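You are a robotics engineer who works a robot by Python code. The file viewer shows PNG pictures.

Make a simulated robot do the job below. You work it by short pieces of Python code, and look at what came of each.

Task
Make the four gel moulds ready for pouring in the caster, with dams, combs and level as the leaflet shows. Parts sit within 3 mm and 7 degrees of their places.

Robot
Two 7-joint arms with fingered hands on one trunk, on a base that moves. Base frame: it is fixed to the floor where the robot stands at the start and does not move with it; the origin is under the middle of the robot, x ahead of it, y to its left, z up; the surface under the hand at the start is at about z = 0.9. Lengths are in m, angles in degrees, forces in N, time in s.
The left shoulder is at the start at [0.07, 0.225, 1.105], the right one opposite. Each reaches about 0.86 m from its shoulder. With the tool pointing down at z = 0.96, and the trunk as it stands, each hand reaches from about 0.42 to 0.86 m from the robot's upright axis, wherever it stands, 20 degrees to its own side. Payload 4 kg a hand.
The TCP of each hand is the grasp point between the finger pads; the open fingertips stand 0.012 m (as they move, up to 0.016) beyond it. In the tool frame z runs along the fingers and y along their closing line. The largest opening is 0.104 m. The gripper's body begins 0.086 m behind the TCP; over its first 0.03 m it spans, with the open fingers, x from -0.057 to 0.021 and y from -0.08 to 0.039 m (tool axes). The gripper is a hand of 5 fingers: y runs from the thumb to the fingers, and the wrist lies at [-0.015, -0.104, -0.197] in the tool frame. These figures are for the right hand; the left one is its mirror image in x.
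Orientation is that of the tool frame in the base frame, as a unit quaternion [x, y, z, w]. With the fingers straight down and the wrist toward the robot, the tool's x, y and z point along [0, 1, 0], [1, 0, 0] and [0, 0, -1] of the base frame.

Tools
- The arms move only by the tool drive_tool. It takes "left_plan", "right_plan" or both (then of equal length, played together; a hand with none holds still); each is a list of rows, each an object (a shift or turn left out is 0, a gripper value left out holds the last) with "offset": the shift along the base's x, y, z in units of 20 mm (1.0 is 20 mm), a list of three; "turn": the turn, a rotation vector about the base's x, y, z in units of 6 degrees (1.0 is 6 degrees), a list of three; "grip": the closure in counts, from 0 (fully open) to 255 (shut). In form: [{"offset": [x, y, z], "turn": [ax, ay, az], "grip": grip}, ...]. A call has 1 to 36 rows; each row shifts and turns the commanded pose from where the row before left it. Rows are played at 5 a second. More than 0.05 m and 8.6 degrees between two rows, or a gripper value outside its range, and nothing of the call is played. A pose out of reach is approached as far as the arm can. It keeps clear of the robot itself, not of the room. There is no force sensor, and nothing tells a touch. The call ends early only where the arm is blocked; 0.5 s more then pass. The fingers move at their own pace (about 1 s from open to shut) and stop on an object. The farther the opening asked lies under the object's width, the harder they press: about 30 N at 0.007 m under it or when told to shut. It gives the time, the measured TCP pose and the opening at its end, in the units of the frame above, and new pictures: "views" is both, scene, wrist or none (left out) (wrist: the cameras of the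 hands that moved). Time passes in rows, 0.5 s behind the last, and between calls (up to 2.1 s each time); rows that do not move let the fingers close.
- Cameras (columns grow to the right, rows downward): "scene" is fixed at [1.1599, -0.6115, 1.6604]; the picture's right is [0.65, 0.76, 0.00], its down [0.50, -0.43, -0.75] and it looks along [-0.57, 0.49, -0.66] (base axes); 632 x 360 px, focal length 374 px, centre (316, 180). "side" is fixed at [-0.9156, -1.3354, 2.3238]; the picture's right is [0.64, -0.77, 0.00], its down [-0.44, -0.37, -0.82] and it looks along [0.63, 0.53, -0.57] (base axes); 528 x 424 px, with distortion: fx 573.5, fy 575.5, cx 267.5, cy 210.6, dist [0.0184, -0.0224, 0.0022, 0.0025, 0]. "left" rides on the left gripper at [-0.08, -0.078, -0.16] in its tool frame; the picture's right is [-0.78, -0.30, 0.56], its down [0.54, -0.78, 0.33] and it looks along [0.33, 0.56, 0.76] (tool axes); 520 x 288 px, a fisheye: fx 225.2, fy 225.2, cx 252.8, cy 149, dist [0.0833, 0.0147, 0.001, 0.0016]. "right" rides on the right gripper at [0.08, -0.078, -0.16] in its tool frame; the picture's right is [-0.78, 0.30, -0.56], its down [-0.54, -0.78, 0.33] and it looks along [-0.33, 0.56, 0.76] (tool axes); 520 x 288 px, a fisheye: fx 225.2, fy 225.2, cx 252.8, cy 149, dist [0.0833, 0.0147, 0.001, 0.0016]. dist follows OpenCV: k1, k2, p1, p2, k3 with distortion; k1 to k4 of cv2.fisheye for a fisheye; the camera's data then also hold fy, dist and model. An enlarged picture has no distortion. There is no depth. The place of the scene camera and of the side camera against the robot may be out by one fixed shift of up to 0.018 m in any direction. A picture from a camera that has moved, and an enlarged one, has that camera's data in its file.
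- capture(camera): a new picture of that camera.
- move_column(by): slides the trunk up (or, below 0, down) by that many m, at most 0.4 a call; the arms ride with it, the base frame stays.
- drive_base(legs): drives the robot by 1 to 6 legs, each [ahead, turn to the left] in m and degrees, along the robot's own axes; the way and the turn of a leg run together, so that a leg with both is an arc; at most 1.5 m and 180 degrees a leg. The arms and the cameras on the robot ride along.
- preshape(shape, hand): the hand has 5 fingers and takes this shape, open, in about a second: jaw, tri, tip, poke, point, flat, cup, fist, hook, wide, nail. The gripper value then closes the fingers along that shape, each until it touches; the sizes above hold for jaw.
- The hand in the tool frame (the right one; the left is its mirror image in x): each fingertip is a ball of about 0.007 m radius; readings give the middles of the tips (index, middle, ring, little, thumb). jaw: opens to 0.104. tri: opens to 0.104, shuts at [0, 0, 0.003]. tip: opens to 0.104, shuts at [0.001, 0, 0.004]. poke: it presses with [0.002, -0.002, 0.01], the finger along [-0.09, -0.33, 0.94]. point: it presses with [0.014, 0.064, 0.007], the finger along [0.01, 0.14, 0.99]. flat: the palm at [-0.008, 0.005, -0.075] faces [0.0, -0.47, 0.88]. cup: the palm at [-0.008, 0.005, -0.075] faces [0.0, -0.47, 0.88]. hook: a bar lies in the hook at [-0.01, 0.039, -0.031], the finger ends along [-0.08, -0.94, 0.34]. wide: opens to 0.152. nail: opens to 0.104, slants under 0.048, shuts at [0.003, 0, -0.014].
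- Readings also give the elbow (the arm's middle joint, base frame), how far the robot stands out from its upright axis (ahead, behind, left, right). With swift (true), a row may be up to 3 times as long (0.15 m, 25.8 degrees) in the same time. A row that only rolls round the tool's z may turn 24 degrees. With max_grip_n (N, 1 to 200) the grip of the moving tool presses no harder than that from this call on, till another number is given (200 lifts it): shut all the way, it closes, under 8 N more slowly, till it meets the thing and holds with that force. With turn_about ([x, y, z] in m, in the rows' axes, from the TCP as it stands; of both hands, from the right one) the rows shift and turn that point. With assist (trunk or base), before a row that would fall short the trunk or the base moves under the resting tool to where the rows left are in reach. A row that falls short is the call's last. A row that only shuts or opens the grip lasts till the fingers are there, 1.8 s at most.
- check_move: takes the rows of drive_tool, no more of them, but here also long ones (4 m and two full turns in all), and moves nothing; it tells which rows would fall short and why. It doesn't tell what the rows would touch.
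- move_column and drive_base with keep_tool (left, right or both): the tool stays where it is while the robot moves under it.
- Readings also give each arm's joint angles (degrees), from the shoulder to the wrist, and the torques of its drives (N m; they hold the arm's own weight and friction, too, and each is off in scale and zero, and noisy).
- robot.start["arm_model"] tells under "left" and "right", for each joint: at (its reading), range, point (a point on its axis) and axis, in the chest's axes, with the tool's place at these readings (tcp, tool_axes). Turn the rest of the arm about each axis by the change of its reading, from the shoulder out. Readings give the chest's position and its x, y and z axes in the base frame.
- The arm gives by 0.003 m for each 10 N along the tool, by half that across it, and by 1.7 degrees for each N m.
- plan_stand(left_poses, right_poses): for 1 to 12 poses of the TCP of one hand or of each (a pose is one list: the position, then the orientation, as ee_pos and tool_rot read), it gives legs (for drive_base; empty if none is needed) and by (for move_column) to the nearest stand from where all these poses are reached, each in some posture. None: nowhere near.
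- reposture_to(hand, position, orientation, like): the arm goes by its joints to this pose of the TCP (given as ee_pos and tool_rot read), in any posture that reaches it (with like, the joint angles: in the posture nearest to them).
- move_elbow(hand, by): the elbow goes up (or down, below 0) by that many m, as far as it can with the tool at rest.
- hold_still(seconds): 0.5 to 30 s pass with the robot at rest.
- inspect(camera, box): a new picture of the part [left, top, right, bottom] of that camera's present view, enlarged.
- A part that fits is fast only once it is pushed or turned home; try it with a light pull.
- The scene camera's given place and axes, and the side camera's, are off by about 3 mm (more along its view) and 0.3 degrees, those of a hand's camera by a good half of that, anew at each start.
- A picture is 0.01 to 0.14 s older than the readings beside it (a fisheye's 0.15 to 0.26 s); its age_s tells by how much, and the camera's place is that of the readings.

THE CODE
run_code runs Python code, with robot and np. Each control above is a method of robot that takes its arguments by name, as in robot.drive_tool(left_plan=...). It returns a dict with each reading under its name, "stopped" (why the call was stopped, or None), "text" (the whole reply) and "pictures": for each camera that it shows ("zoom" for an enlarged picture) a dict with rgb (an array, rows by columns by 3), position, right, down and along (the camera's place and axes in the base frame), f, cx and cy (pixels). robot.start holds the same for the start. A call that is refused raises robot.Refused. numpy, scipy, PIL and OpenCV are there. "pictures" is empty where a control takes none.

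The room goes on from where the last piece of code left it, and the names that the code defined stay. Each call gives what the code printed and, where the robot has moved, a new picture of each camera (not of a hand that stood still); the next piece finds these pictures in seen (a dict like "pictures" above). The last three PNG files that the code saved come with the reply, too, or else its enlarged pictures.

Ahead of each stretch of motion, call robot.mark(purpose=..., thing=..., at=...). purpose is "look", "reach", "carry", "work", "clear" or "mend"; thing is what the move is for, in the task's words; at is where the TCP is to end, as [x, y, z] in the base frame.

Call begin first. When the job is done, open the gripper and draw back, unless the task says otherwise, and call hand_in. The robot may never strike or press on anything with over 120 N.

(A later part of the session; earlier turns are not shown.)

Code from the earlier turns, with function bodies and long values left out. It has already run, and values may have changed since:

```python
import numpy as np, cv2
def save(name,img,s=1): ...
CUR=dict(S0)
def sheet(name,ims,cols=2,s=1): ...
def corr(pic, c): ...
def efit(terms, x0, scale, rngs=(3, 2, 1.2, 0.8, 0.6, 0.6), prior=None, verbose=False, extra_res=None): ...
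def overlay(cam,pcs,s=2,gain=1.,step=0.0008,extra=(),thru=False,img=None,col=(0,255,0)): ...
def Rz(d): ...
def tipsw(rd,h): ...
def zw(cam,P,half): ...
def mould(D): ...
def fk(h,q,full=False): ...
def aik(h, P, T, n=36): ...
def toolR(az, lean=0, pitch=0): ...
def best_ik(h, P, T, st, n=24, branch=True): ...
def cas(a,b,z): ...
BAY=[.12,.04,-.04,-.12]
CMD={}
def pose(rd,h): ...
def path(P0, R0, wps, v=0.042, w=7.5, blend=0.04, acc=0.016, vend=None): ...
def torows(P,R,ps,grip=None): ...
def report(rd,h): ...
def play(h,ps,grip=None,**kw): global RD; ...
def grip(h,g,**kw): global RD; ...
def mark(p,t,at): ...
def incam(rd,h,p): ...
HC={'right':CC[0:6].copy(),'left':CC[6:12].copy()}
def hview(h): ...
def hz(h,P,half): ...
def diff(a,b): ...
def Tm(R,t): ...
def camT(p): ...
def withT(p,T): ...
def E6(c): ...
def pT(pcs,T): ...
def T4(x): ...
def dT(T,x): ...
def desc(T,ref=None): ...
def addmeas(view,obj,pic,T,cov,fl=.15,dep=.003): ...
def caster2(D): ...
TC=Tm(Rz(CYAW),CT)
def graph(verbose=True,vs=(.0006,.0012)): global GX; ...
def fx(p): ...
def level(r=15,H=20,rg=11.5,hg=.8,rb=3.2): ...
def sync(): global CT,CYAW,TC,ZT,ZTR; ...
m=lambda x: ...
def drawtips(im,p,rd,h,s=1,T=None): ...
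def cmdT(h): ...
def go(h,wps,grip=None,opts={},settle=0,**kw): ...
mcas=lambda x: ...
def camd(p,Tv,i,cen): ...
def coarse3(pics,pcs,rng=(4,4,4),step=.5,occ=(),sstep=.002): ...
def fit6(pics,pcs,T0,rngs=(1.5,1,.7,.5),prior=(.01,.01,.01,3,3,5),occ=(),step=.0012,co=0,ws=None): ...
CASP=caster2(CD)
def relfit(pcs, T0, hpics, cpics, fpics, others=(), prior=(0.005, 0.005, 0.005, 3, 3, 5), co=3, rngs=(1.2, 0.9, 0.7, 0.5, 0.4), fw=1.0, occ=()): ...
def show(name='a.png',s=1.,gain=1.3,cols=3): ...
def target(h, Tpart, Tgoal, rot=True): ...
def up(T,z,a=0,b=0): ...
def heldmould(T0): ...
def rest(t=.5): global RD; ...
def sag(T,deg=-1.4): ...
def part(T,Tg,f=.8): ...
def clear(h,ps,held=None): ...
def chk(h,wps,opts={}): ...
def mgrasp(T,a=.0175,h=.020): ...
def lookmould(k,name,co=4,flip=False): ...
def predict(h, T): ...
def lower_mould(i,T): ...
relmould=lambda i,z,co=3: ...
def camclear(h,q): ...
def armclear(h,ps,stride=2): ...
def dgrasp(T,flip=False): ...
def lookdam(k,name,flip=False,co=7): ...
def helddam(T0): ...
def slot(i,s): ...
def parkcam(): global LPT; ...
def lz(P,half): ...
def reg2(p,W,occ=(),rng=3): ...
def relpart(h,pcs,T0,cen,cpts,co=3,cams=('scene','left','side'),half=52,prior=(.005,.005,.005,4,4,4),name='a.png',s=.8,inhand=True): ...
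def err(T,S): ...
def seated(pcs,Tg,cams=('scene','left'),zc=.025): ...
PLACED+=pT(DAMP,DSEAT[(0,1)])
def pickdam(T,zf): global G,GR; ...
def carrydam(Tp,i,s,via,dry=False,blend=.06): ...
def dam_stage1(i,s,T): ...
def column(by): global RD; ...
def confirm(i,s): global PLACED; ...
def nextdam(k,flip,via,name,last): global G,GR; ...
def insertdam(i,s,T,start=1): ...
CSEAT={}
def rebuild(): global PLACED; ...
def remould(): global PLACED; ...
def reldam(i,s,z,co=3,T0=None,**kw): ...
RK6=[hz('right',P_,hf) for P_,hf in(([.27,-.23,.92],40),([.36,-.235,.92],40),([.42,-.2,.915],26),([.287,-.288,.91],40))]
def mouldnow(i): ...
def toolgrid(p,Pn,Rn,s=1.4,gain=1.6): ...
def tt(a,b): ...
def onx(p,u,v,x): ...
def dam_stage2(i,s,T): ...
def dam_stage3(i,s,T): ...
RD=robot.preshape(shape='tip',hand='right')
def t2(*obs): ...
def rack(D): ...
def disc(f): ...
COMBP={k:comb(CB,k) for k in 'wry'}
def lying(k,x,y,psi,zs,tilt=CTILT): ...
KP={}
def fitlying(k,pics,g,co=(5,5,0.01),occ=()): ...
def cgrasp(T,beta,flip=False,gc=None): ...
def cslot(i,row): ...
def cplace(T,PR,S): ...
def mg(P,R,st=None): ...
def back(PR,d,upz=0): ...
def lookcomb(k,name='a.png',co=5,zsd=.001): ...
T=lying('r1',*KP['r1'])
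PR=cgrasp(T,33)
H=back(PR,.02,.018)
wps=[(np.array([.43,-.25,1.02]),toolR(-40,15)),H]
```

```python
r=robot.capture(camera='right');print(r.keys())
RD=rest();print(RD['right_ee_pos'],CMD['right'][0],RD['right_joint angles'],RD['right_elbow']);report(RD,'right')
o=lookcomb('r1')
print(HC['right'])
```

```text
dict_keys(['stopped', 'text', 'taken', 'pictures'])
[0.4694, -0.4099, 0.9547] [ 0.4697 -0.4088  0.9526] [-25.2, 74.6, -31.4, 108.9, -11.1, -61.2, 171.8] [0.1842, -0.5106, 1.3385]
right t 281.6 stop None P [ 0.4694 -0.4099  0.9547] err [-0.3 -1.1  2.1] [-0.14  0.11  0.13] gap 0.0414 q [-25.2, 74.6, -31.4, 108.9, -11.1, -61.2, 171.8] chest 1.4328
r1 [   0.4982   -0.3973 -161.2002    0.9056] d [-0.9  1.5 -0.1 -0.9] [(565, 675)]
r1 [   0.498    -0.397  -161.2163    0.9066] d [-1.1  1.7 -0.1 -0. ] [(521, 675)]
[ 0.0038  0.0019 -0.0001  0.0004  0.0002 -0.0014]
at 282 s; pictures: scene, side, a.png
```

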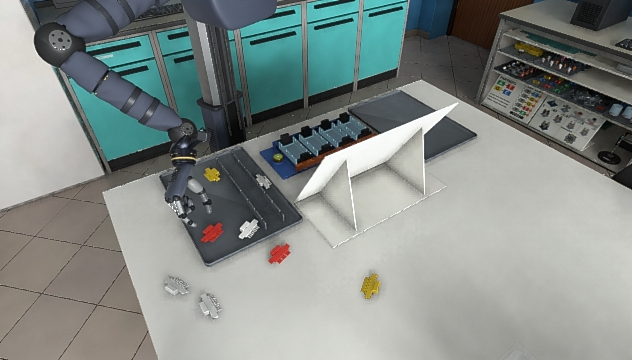

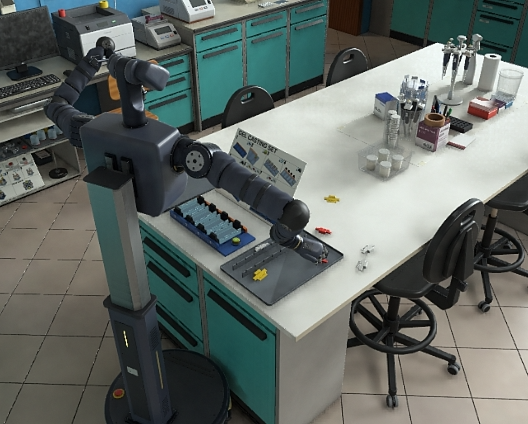

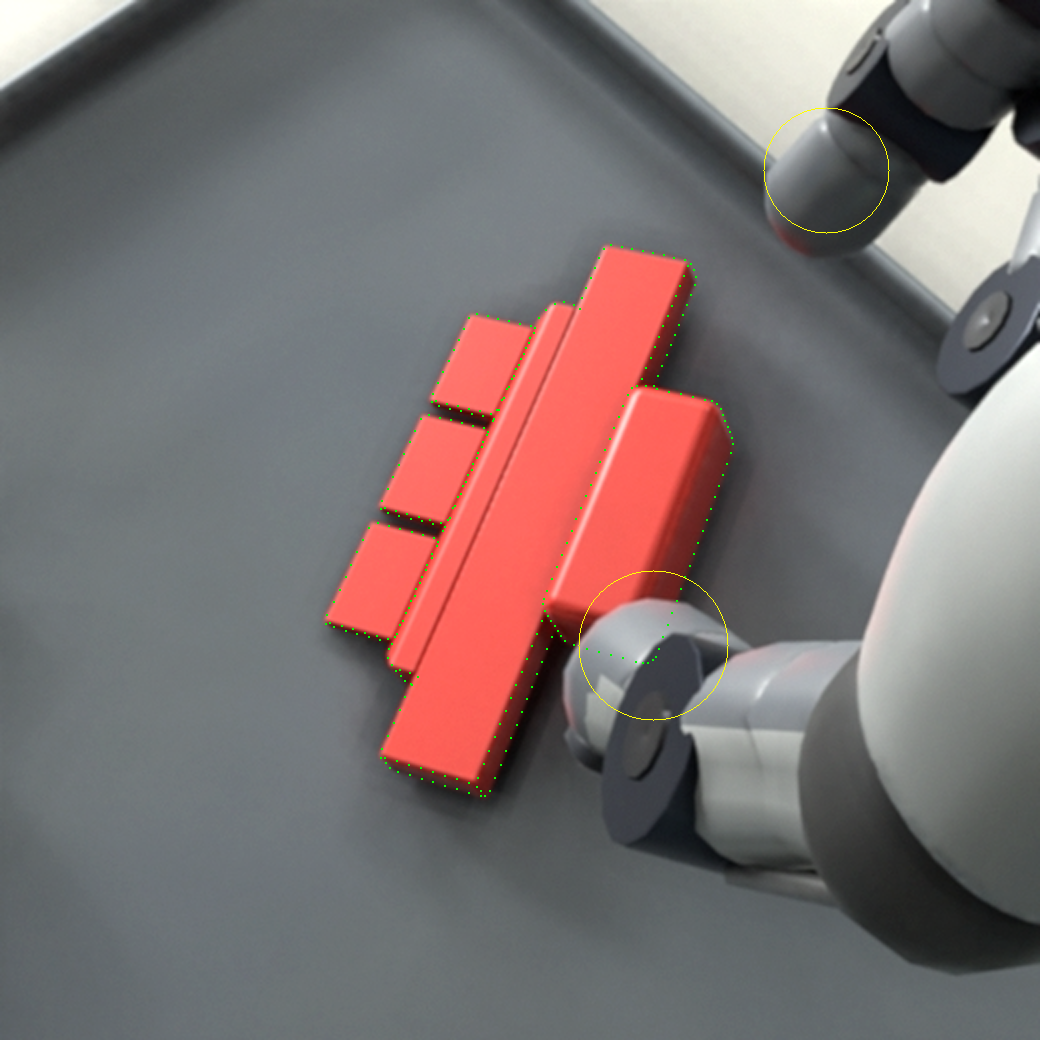

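```python
P_,R_=pose(RD,'right');Tt=Tm(R_,P_)
for nm,p in(('raw',CUR['right']),('corr',corr(CUR['right'],HC['right']))):
    D=np.linalg.inv(Tt)@camT(p);print(nm,D[:3,3],D[:3,:3].T.round(4).tolist())
print(type(RK6),RK6.keys() if isinstance(RK6,dict) else len(RK6))
tp=tipsw(RD,'right');c=(tp[0]+tp[4])/2
ims=[]
for cam,hf in(('scene',22),('side',16)):
    p=zw(cam,c-[0,0,.012],hf);im=overlay(p,pT(COMBP['r'],lying('r1',*o[1])),2,1.5,step=.0015);ims.append(drawtips(im,p,RD,'right',2))
sheet('a.png',ims,1,1)
```

```text
raw [ 0.0805 -0.0808 -0.1597] [[-0.7766, 0.2946, -0.5568], [-0.5337, -0.7774, 0.333], [-0.3348, 0.5557, 0.761]]
corr [ 0.0766 -0.0812 -0.1613] [[-0.7758, 0.2957, -0.5574], [-0.5349, -0.7768, 0.3324], [-0.3347, 0.5561, 0.7608]]
<class 'list'> 4
at 282 s; pictures: a.png
```

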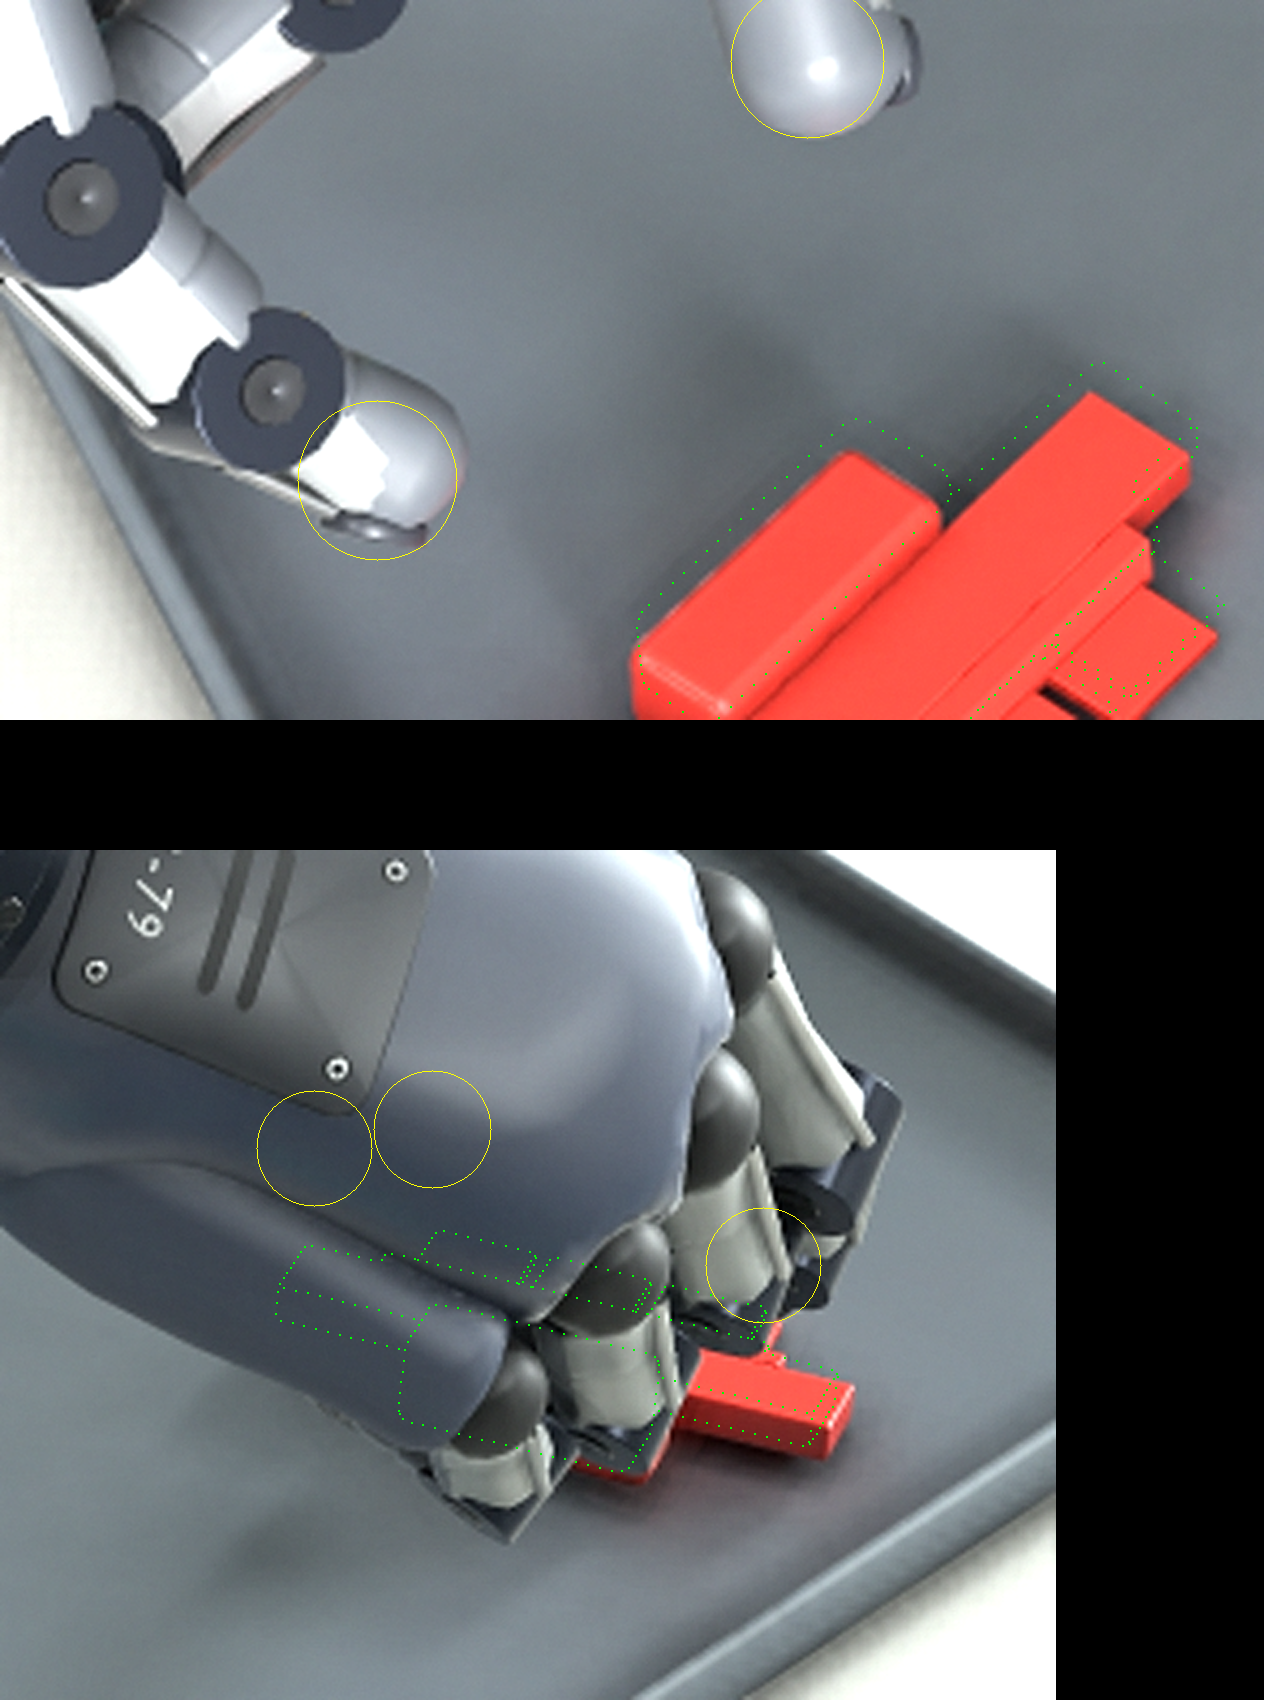

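```python
Rn_=np.array([[-0.7766,0.2946,-0.5568],[-0.5337,-0.7774,0.333],[-0.3348,0.5557,0.761]]).T
U_,_,V_=np.linalg.svd(Rn_);MOUNT=Tm(U_@V_,[.08,-.078,-.16])
def camtool(h='right'): return camT(CUR[h])@np.linalg.inv(MOUNT)
Tt=camtool();print(desc(Tt,cmdT('right')),(Tt[:3,3]-CMD['right'][0])*1e3)
disc(incam);disc(corr);disc(desc)
p=hz('right',(Tt@[0,0,0,1])[:3],45);im=p['rgb'].copy();im=cv2.resize(im,None,fx=2,fy=2)
drawtips(im,p,RD,'right',2,T=Tt);save('a.png',im)
print(RD['right_fingertips'])
```

```text
([1.17, -1.9, -1.82], [-0.01, -0.15, -0.16]) [-0.6237  1.7978  2.1634]
incam pose rd, h call unpack_s =>P, R; R T p 'position' binary_s P binary_o:- binary_o:@ R T p 'right' binary_s binary_o:@ R T p 'along' binary_s binary_o:@ build_tu return_v

corr np stack|self pic 'right' binary_s pic 'down' binary_s pic 'along' binary_s build_li 1 call =>A; np linalg svd|self A call unpack_s =>u, _; =>vt, u; vt binary_o:@ =>A; A Rot from_rotvec c 3 6 binary_s call as_matrix|self call binary_o:@ =>B; dict pic call =>q; np array|self pic 'position' binary_s call A, c None 3 binary_s binary_o:@ binary_o:+ q 'position' store_su B T unpack_s q 'right' store_su q 'down' store_su q 'along' store_su q return_v

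desc ref pop_jump:to L1 np linalg inv|self ref call T binary_o:@ =>T; np round|self T None 3 build_sl 3 build_tu binary_s 1000 binary_o:* 2 call tolist|self call np round|self Rot from_matrix|self T None 3 build_sl None 3 build_sl build_tu binary_s call as_euler|self 'xyz' True ('degrees',) call_kw 2 call tolist|self call build_tu return_v

[[-0.0003, 0.0278, 0.0053], [-0.0095, -0.0039, -0.0474], [-0.0249, -0.0069, -0.0554], [-0.0368, -0.0082, -0.0623], [0.0005, -0.028, 0.003]]
at 282 s; pictures: a.png
```

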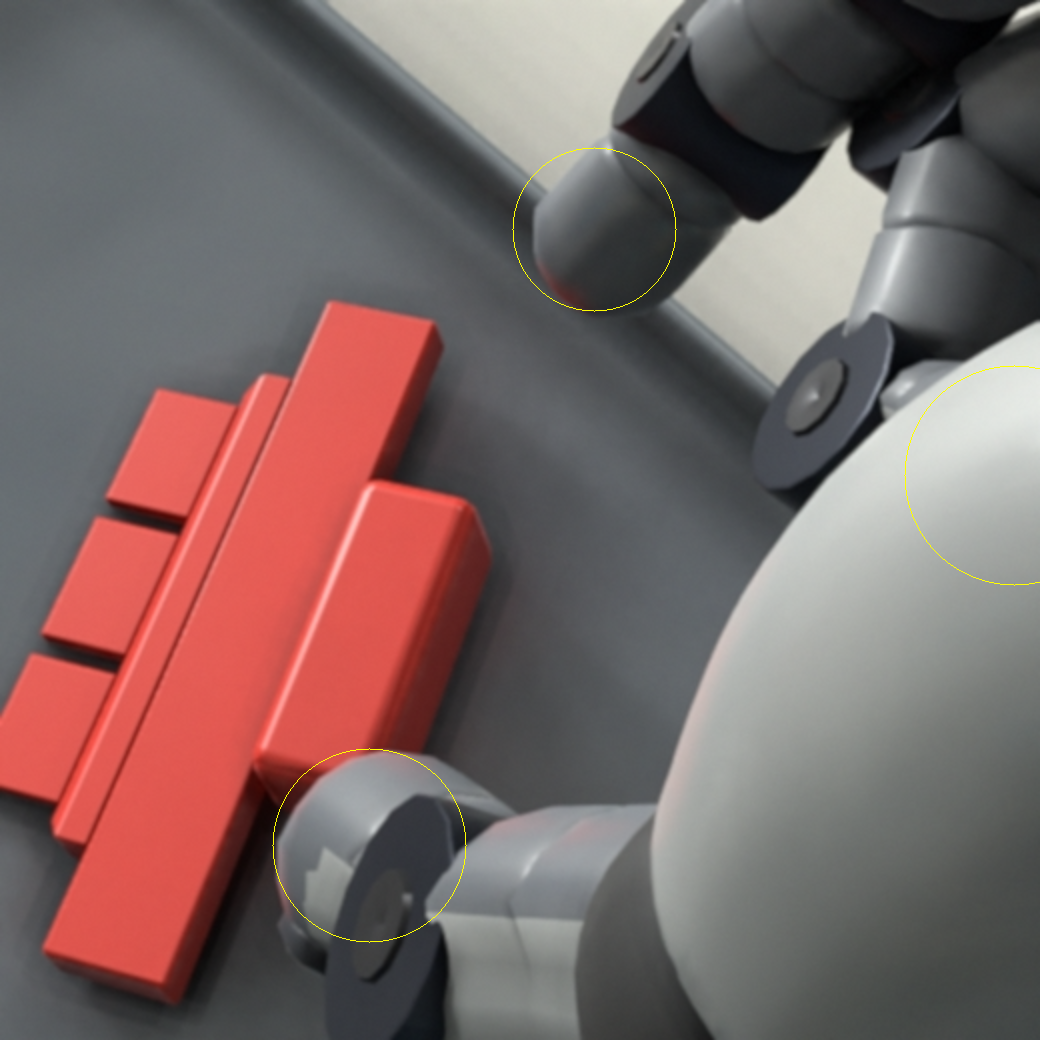

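```python
BALL=np.array([-.0002,0,.0038])
def ballrel(k,g):
    # ball middle in the comb's frame, by the hand camera alone
    Tt=camtool();T=lying(k,*g);D=np.linalg.inv(T)@Tt;f=np.array(RD['right_fingertips'])
    b=(D@np.r_[BALL,1])[:3];print('ball mid in comb',np.round(b*1e3,1),'above surface',round(((Tt@np.r_[BALL,1])[2]-g[3])*1e3,1),'tool-CMD',np.round((Tt[:3,3]-CMD['right'][0])*1e3,1),'yaw',round(np.degrees(np.arcsin(D[2,1])),1));return b
off=camtool()[:3,3]-CMD['right'][0]
g=(o[0][0]-off[0],o[0][1]-off[1],o[0][2],.9055);KP['r1']=g
PR=cgrasp(lying('r1',*g),33);print(PR[0])
go('right',[back(PR,.008,.004)+(.02,),PR+(.01,)],settle=3)
o=lookcomb('r1');ballrel('r1',o[0])
```

```text
[ 0.4794 -0.4057  0.9168]
right t 282.9 stop None P [ 0.4787 -0.4065  0.9174] err [-0.7 -0.8  0.6] [-0.14  0.11  0.25] gap 0.0414 q [-25.9, 62.2, -23.7, 101.1, -14.7, -56.8, 161.5] chest 1.4326
r1 [   0.4988   -0.3968 -161.215     0.9053] d [-0.   2.2 -0.  -0.2] [(588, 673)]
r1 [   0.4988   -0.3968 -161.2034    0.9055] d [-0.1  2.3 -0.  -0. ] [(592, 673)]
ball mid in comb [-1.8  0.4 19.6] above surface 8.9 tool-CMD [-0.1  1.8  0.7] yaw -0.4
at 283 s; pictures: scene, right, side, a.png
```

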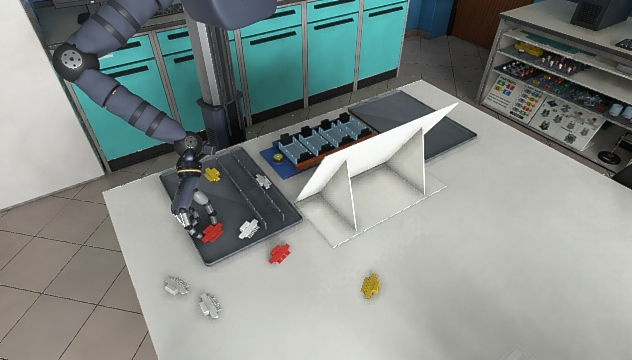

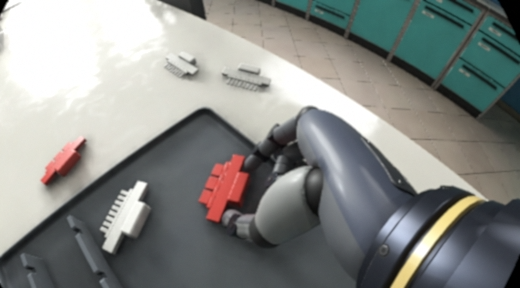

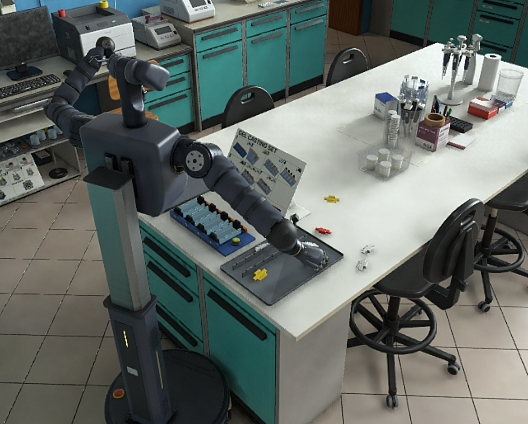

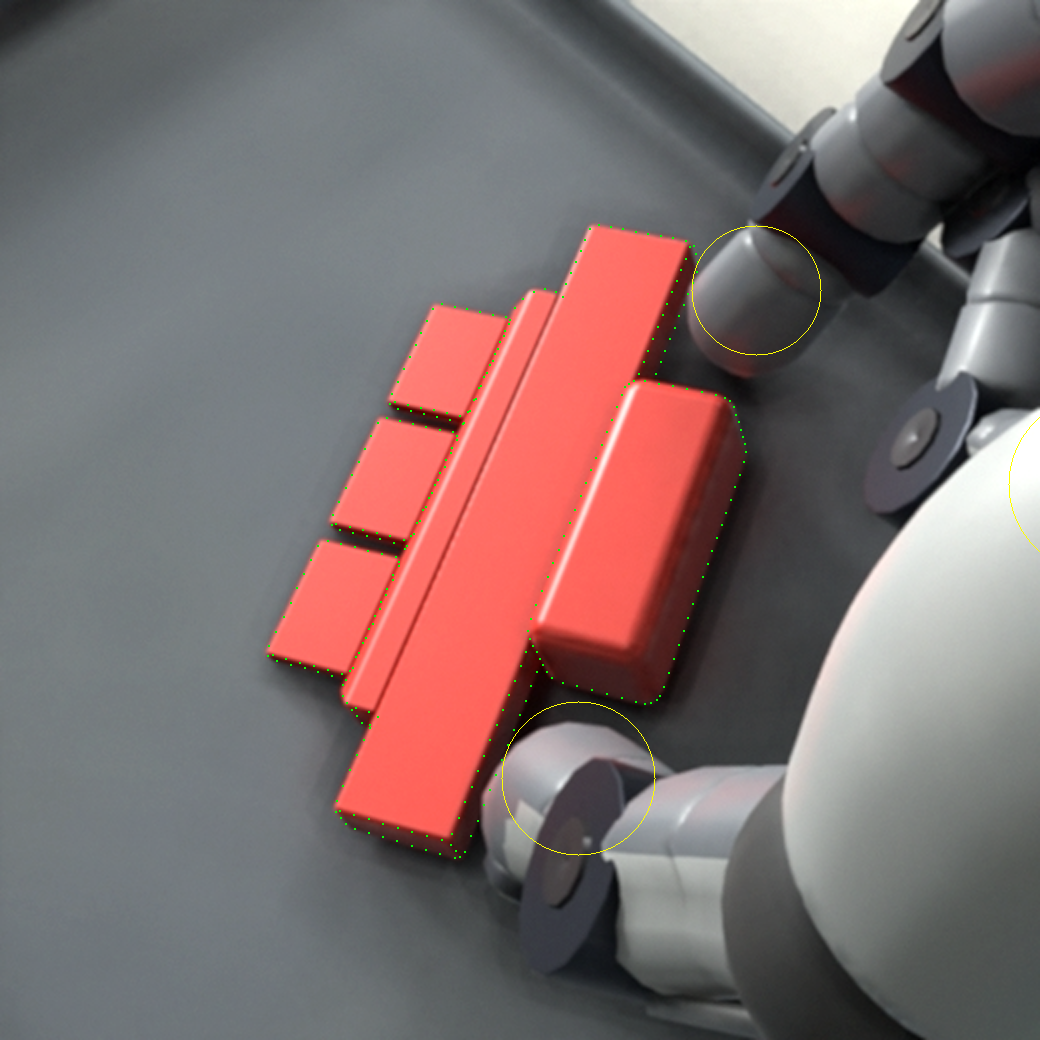

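```python
def heldcomb(k,T0,name='a.png',co=2):
    hview('right');pcs=COMBP[k[0]];p=hz('right',(T0@[0,0,.005,1])[:3],50)
    T,info,cov=fit6([p],pcs,T0,step=.0007,co=co,prior=(.003,.003,.003,4,4,4))
    Tt=camtool();G_=np.linalg.inv(Tt)@T
    print('held',desc(T,T0),[(a,b) for a,b,c in info],'sd',np.round(np.sqrt(np.diag(cov)),2),'ball in comb',np.round((np.linalg.inv(G_)@np.r_[BALL,1])[:3]*1e3,1))
    im=overlay(p,pT(pcs,T),2,1.2,step=.0015);drawtips(im,p,RD,'right',2,T=Tt);sheet(name,[im],1,.8)
    return G_
grip('right',255,max_grip_n=12);rest()
GH=heldcomb('r1',lying('r1',*o[0]))
```

```text
right t 284.4 stop None P [ 0.4787 -0.4065  0.9174] err [-0.7 -0.8  0.6] [-0.14  0.11  0.25] gap 0.0273 q [-25.9, 62.2, -23.7, 101.1, -14.7, -56.8, 161.5] chest 1.4326
[[0.7, 19.8, 4.2], [-8.5, -3.6, -52.7], [-24.7, -6.2, -59.6], [-35.8, -7.6, -66.4], [0.6, -19.9, 3.1]]
held ([0.19, -0.14, 0.21], [-0.4, 0.43, -0.78]) [(535, 673)] sd [0.19 0.16 0.56 0.47 0.57 0.15] ball in comb [-2.1  0.3 19.4]
at 285 s; pictures: scene, right, side, a.png
```

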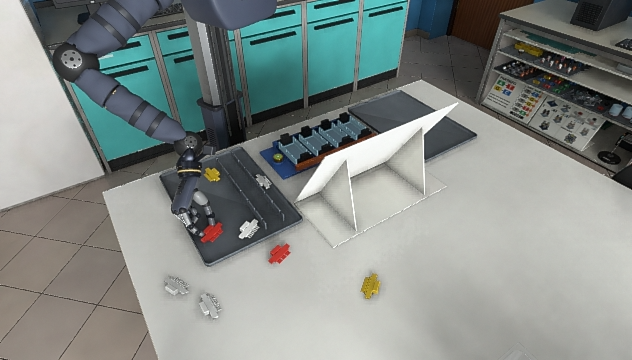

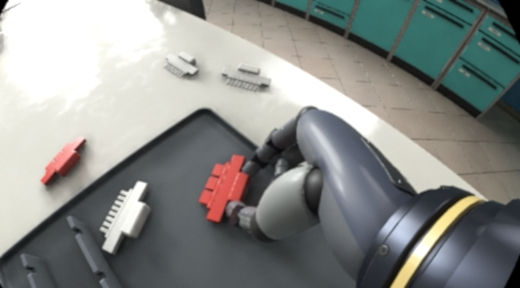

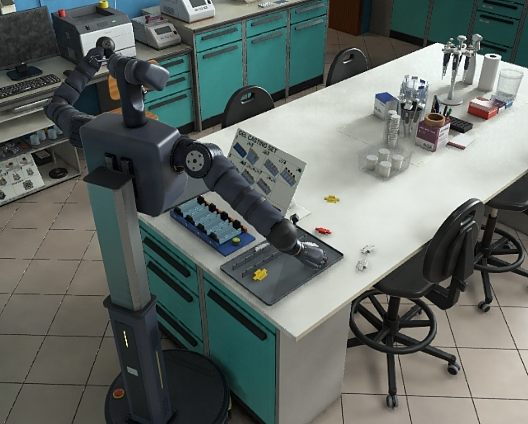

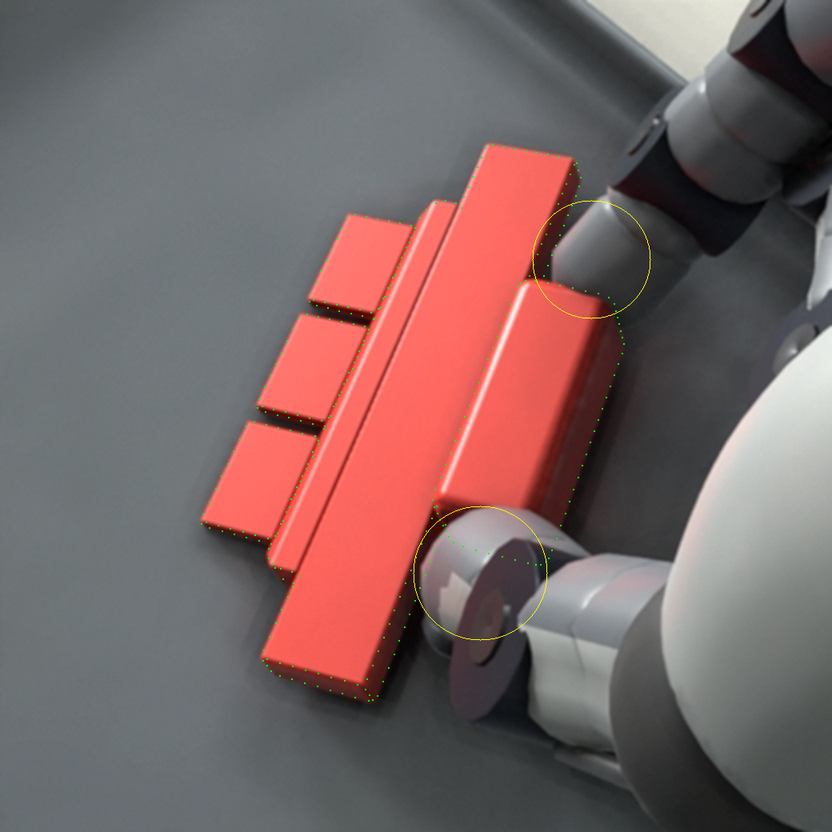

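```python
def toolfor(S,G_): N=S@np.linalg.inv(G_);return N[:3,3].copy(),N[:3,:3].copy()
S=cslot(1,6);P0_,R0_=CMD['right']
wps=[(P0_+[0,0,.045],R0_,.025),(np.array([.47,-.33,1.02]),toolR(-50,15)),(np.array([.45,-.17,1.04]),toolR(10,-15)),(np.array([.43,0,1.035]),toolR(62,-38)),toolfor(up(S,.06),GH),toolfor(up(S,.026),GH)+(.02,)]
r=chk('right',wps,dict(blend=.06));print(wps[-1][0])
```

```text
leaflet clearance (0.105, 13, 1)
28 rows: every row is in reach
[0.425  0.123  0.9798]
at 285 s; pictures: scene, side
```

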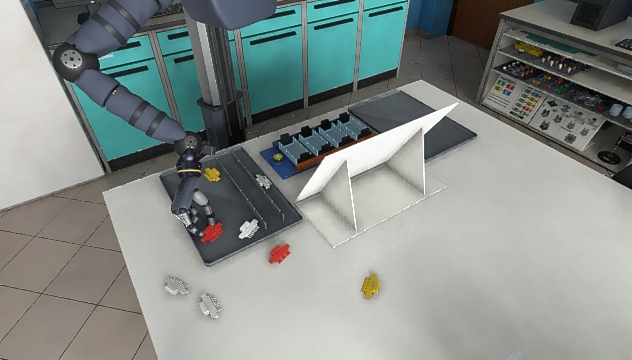

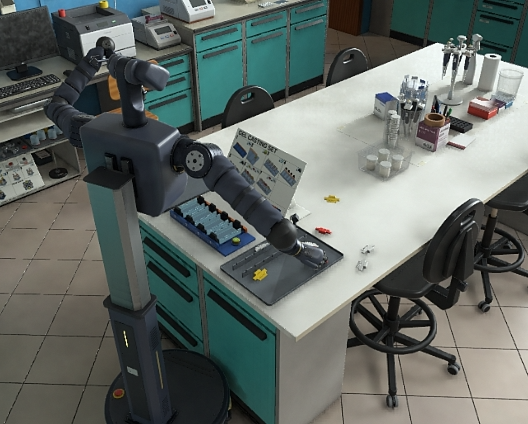

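```python
mark('carry','red comb',toolfor(S,GH)[0])
go('right',wps,opts=dict(blend=.06),settle=3)
hview('right');T0=camtool()@GH;print(desc(T0,S),(camtool()[:3,3]-CMD['right'][0])*1e3)
cen=(T0@[0,0,0,1])[:3];W=pT(CASP+PLACED,TC);hview('left')
pics=[hz('right',cen,60),zw('scene',cen,30),zw('side',cen,24),lz(cen,22)]
sheet('a.png',[overlay(p,pT(COMBP['r'],T0),1,1.3,step=.002) for p in pics],2,1.4)
```

```text
right t 291.3 stop None P [0.4244 0.1224 0.9796] err [-0.6 -0.6 -0.2] [ 0.35 -0.06  0.17] gap 0.0256 q [26.8, 24.4, -81.5, 106.8, -22.7, -59.0, 11.4] chest 1.433
([-2.6, -0.42, 25.51], [0.13, -0.12, 0.16]) [-2.6825 -0.1412 -0.4969]
at 291 s; pictures: scene, right, side, a.png
```

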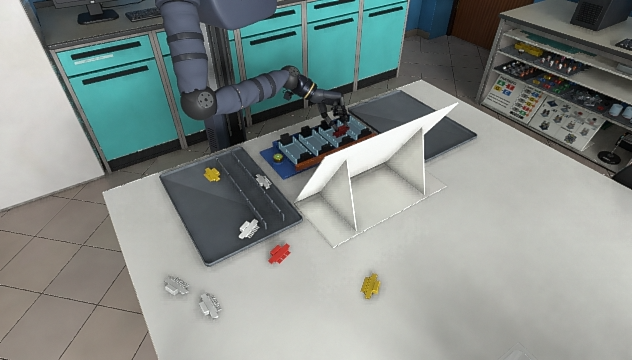

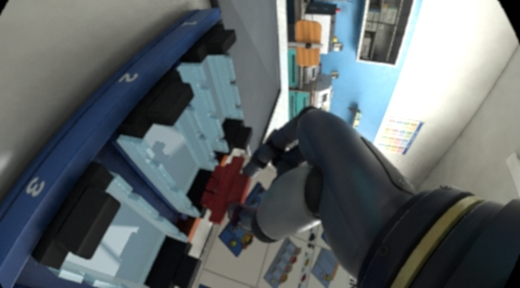

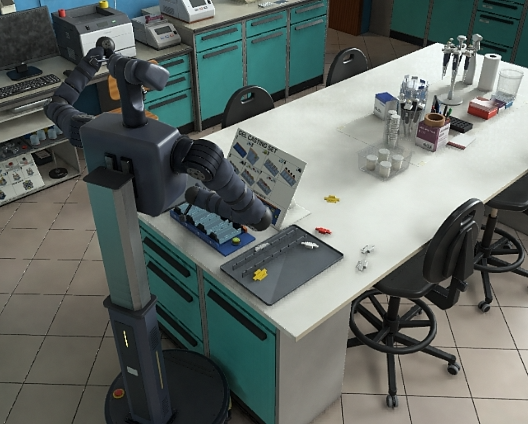

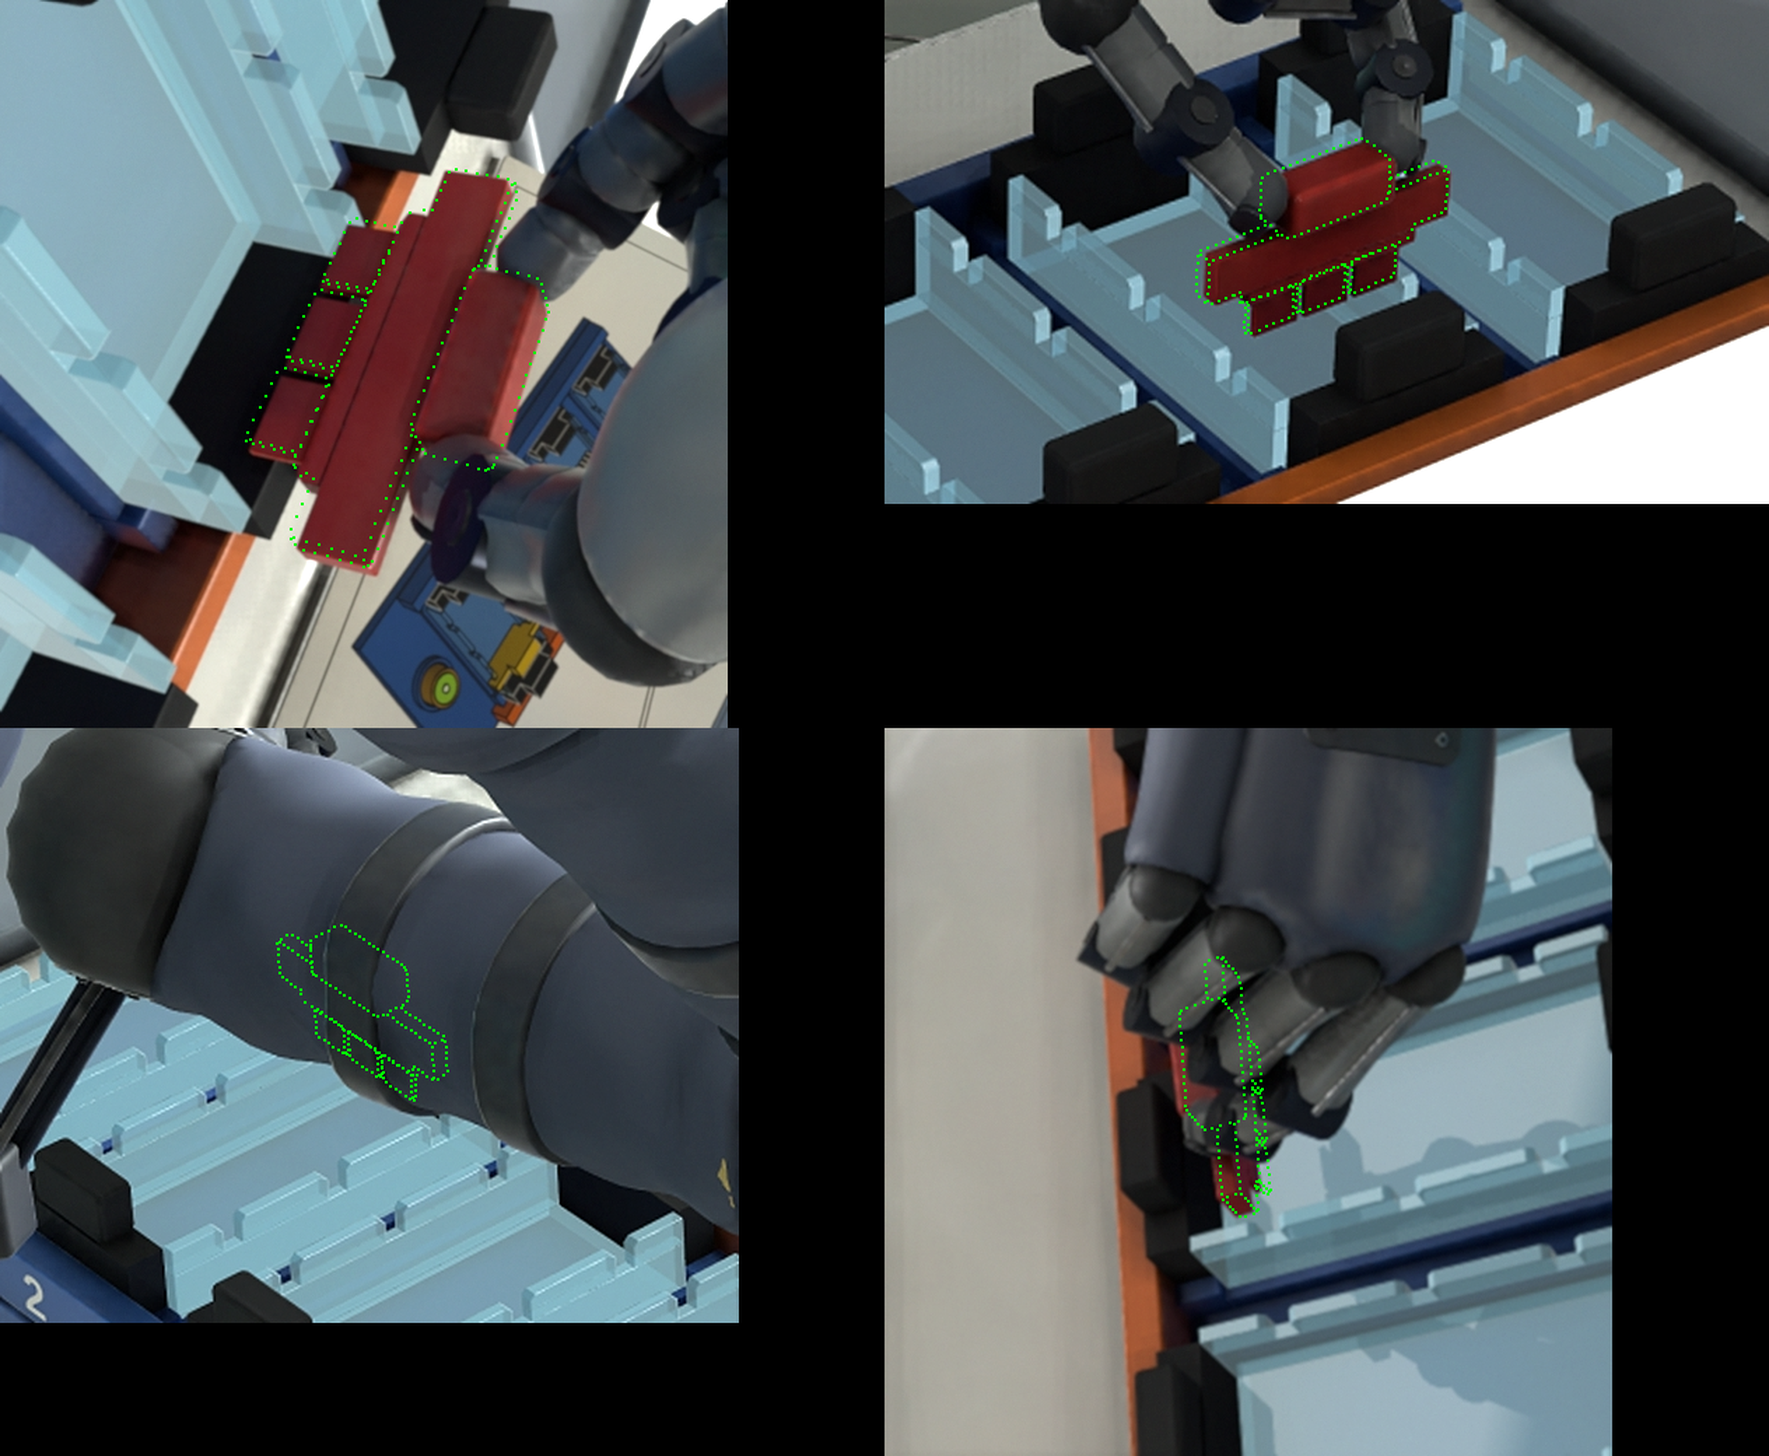

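```python
def relcomb(k,i,row,T0,co=3,cams=('scene','left'),**kw):
    S=cslot(i,row);a=.035 if row==6 else 0
    cen=(T0@[0,0,-.006,1])[:3]
    cp=[(cas(a-.005,BAY[i],.022),55),(cas(-.04,BAY[i],.025),55)]
    T=relpart('right',COMBP[k[0]],T0,cen,cp,co=co,cams=cams,**kw)
    e=err(T,S);print('ERR',np.round(e[0],2),np.round(e[1],2));return T
T=relcomb('r1',1,6,T0)
print(np.round(np.array(RD['right_fingertips'])*1000,1).tolist())
```

```text
cam off [-1.29, -0.55, -1.1] part inliers [(639, 675), (501, 574), (146, 487)] static 2449 sd [0.06 0.05 0.05 0.1  0.19 0.13]
ERR [-0.09 -0.62 26.75] [-1.28 -0.45  1.92]
[[1.4, 20.0, 4.0], [-9.5, -3.0, -59.0], [-25.0, -4.3, -65.8], [-37.0, -5.0, -71.2], [-1.3, -20.0, 3.0]]
at 291 s; pictures: a.png
```

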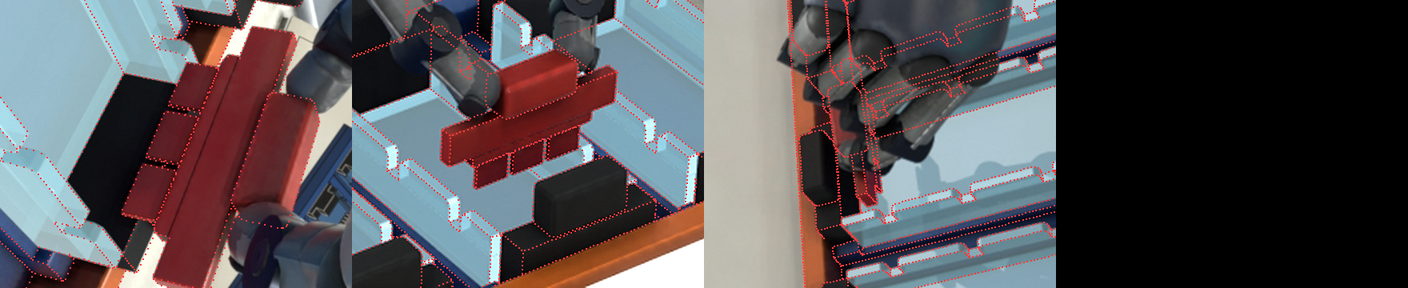

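```python
def cstage(k,i,row,T,h,f=1.0,**kw):
    S=cslot(i,row);z=err(T,S)[0][2]/1000
    G_=part(T,S,f)
    mid=up(G_,(z+h)/2 if z-h>.004 else h)
    wps=[target('right',T,mid)+(.006,),target('right',T,up(G_,h))+(.006,)] if z-h>.004 else [target('right',T,up(G_,h))+(.004,)]
    go('right',wps,settle=3)
    return relcomb(k,i,row,up(G_,h),co=2,**kw)
T=cstage('r1',1,6,T,.014)
```

```text
right t 292.6 stop None P [0.4246 0.1223 0.9671] err [-0.7 -1.   0. ] [-0.29 -0.09  0.25] gap 0.0256 q [26.2, 23.7, -81.9, 104.4, -24.9, -58.5, 14.8] chest 1.4311
cam off [-0.69, 0.62, -0.48] part inliers [(618, 662), (442, 507), (144, 490)] static 2135 sd [0.06 0.05 0.05 0.11 0.24 0.13]
ERR [ 0.05 -0.42 13.02] [-0.93 -0.13 -0.21]
at 293 s; pictures: scene, right, side, a.png
```

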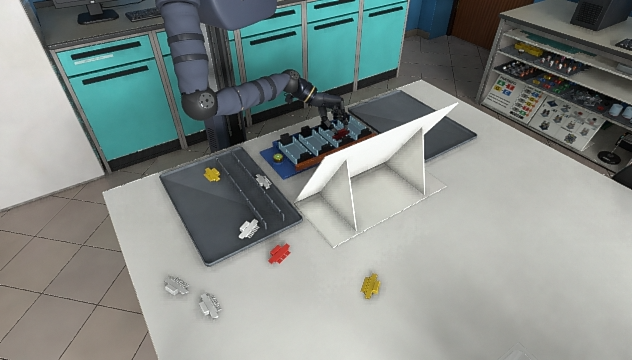

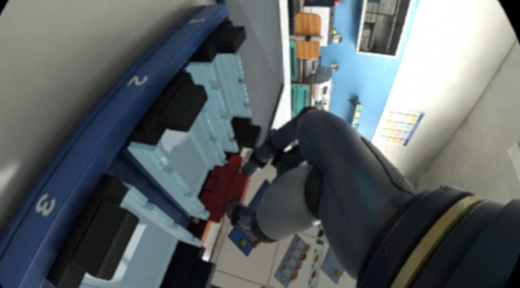

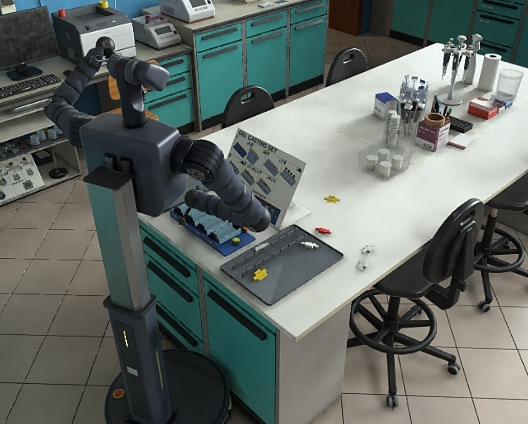

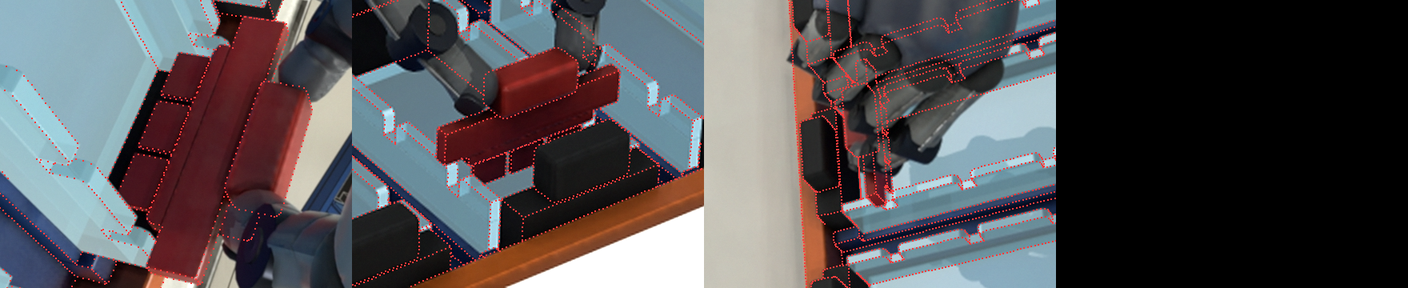

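```python
T=cstage('r1',1,6,T,.0008,f=.9)
```

```text
right t 293.7 stop None P [0.4242 0.1219 0.9546] err [-1.1 -1.5 -0.3] [-0.36 -0.    0.02] gap 0.0256 q [25.2, 23.5, -81.8, 102.2, -26.9, -56.2, 16.6] chest 1.4311
cam off [-0.02, 0.29, -0.59] part inliers [(529, 572), (289, 341), (120, 439)] static 2120 sd [0.07 0.06 0.05 0.12 0.28 0.14]
ERR [ 0.3  -0.11  0.62] [-0.26  0.06 -0.06]
at 294 s; pictures: scene, right, side, a.png
```

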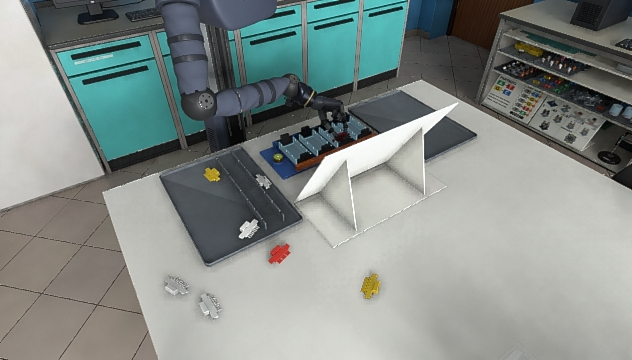

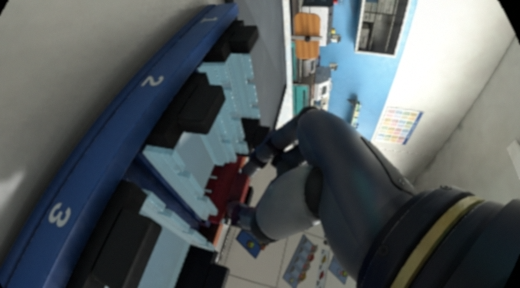

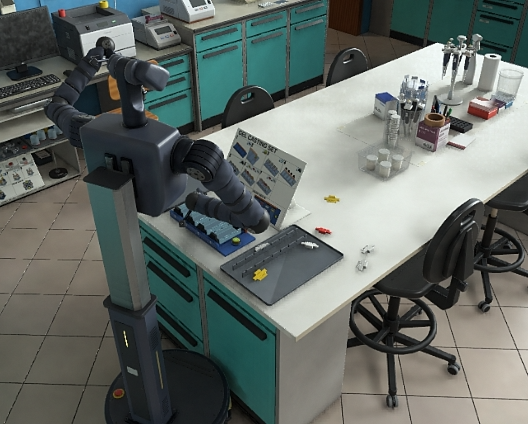

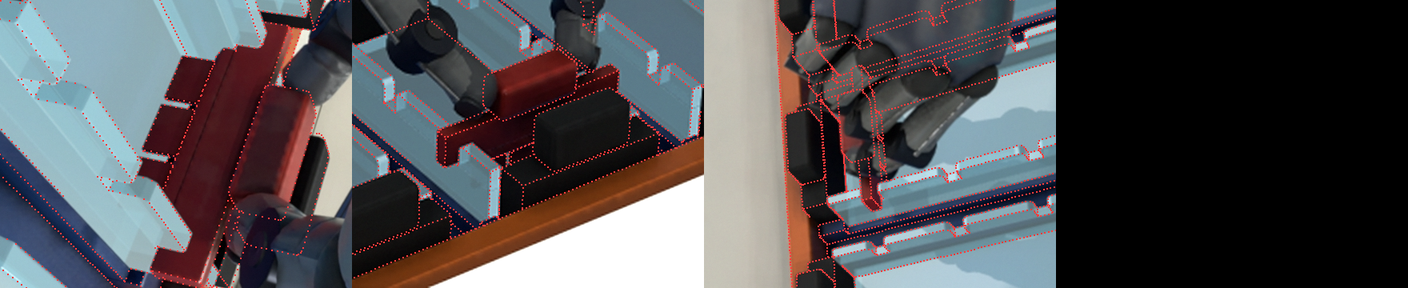

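```python
CSEAT={} if not CSEAT else CSEAT
def lookc(k,**kw):
    o=lookcomb(k,**kw);ballrel(k,o[0]);return o
def nextcomb(k,beta,via,last,flip=False,dry=False,hov=(.02,.018),blend=.06,name=None):
    P0_,R0_=CMD['right'];PR=cgrasp(lying(k,*KP[k]),beta,flip)
    wps=[(P0_+[0,0,.05],R0_,.025)]+via+[back(PR,*hov)]
    r=chk('right',wps,dict(blend=blend))
    if dry or 'every row is in reach' not in r['text']: return
    if last: mark('clear',last,P0_+[0,0,.05]);grip('right',155)
    mark('reach',name or {'w':'white','r':'red','y':'yellow'}[k[0]]+' comb',PR[0])
    go('right',wps,opts=dict(blend=blend),settle=3)
    return lookc(k)
def confirmc(k,i,row,cams=('scene','left','side')):
    T,ims=seated(COMBP[k[0]],cslot(i,row),cams,zc=.008);CSEAT[(i,row)]=(k[0],np.linalg.inv(TC)@T);rebuild();sheet('b.png',ims,3,1.1);return T
via=[(np.array([.44,-.02,1.03]),toolR(55,-35)),(np.array([.47,-.19,1.03]),toolR(-5,-3))]
o=nextcomb('w2',35,via,'red comb')
confirmc('r1',1,6,('scene','left'));
```

```text
leaflet clearance (0.085, 15, 1)
26 rows: every row is in reach
right t 295.2 stop None P [0.4243 0.1219 0.9547] err [-1.  -1.5 -0.2] [-0.36 -0.05  0.01] gap 0.0401 q [25.2, 23.5, -81.8, 102.2, -26.9, -56.2, 16.6] chest 1.4311
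[[-0.6, 28.0, 4.1], [-8.3, -4.2, -48.5], [-24.9, -7.6, -57.8], [-36.5, -8.2, -61.3], [-0.5, -28.0, 2.9]]
right t 301.2 stop None P [ 0.5177 -0.3306  0.9523] err [-2.8  0.2  0.1] [-0.33  0.28  0.17] gap 0.0401 q [-22.0, 43.3, -9.5, 107.1, -15.5, -62.6, 134.9] chest 1.4329
w2 [   0.5486   -0.3184 -159.3236    0.905 ] d [-2.   1.   0.  -1.6] [(704, 840)]
w2 [   0.548    -0.3181 -159.3547    0.9065] d [-2.5  1.4  0.  -0. ] [(715, 840)]
ball mid in comb [-33.9   0.5  37.8] above surface 43.9 tool-CMD [-2.2  0.4 -0.1] yaw -0.2
seated ([0.21, -0.08, 0.14], [-0.27, -0.12, -0.09]) [(317, 338), (288, 438)]
at 301 s; pictures: scene, right, side, a.png
```

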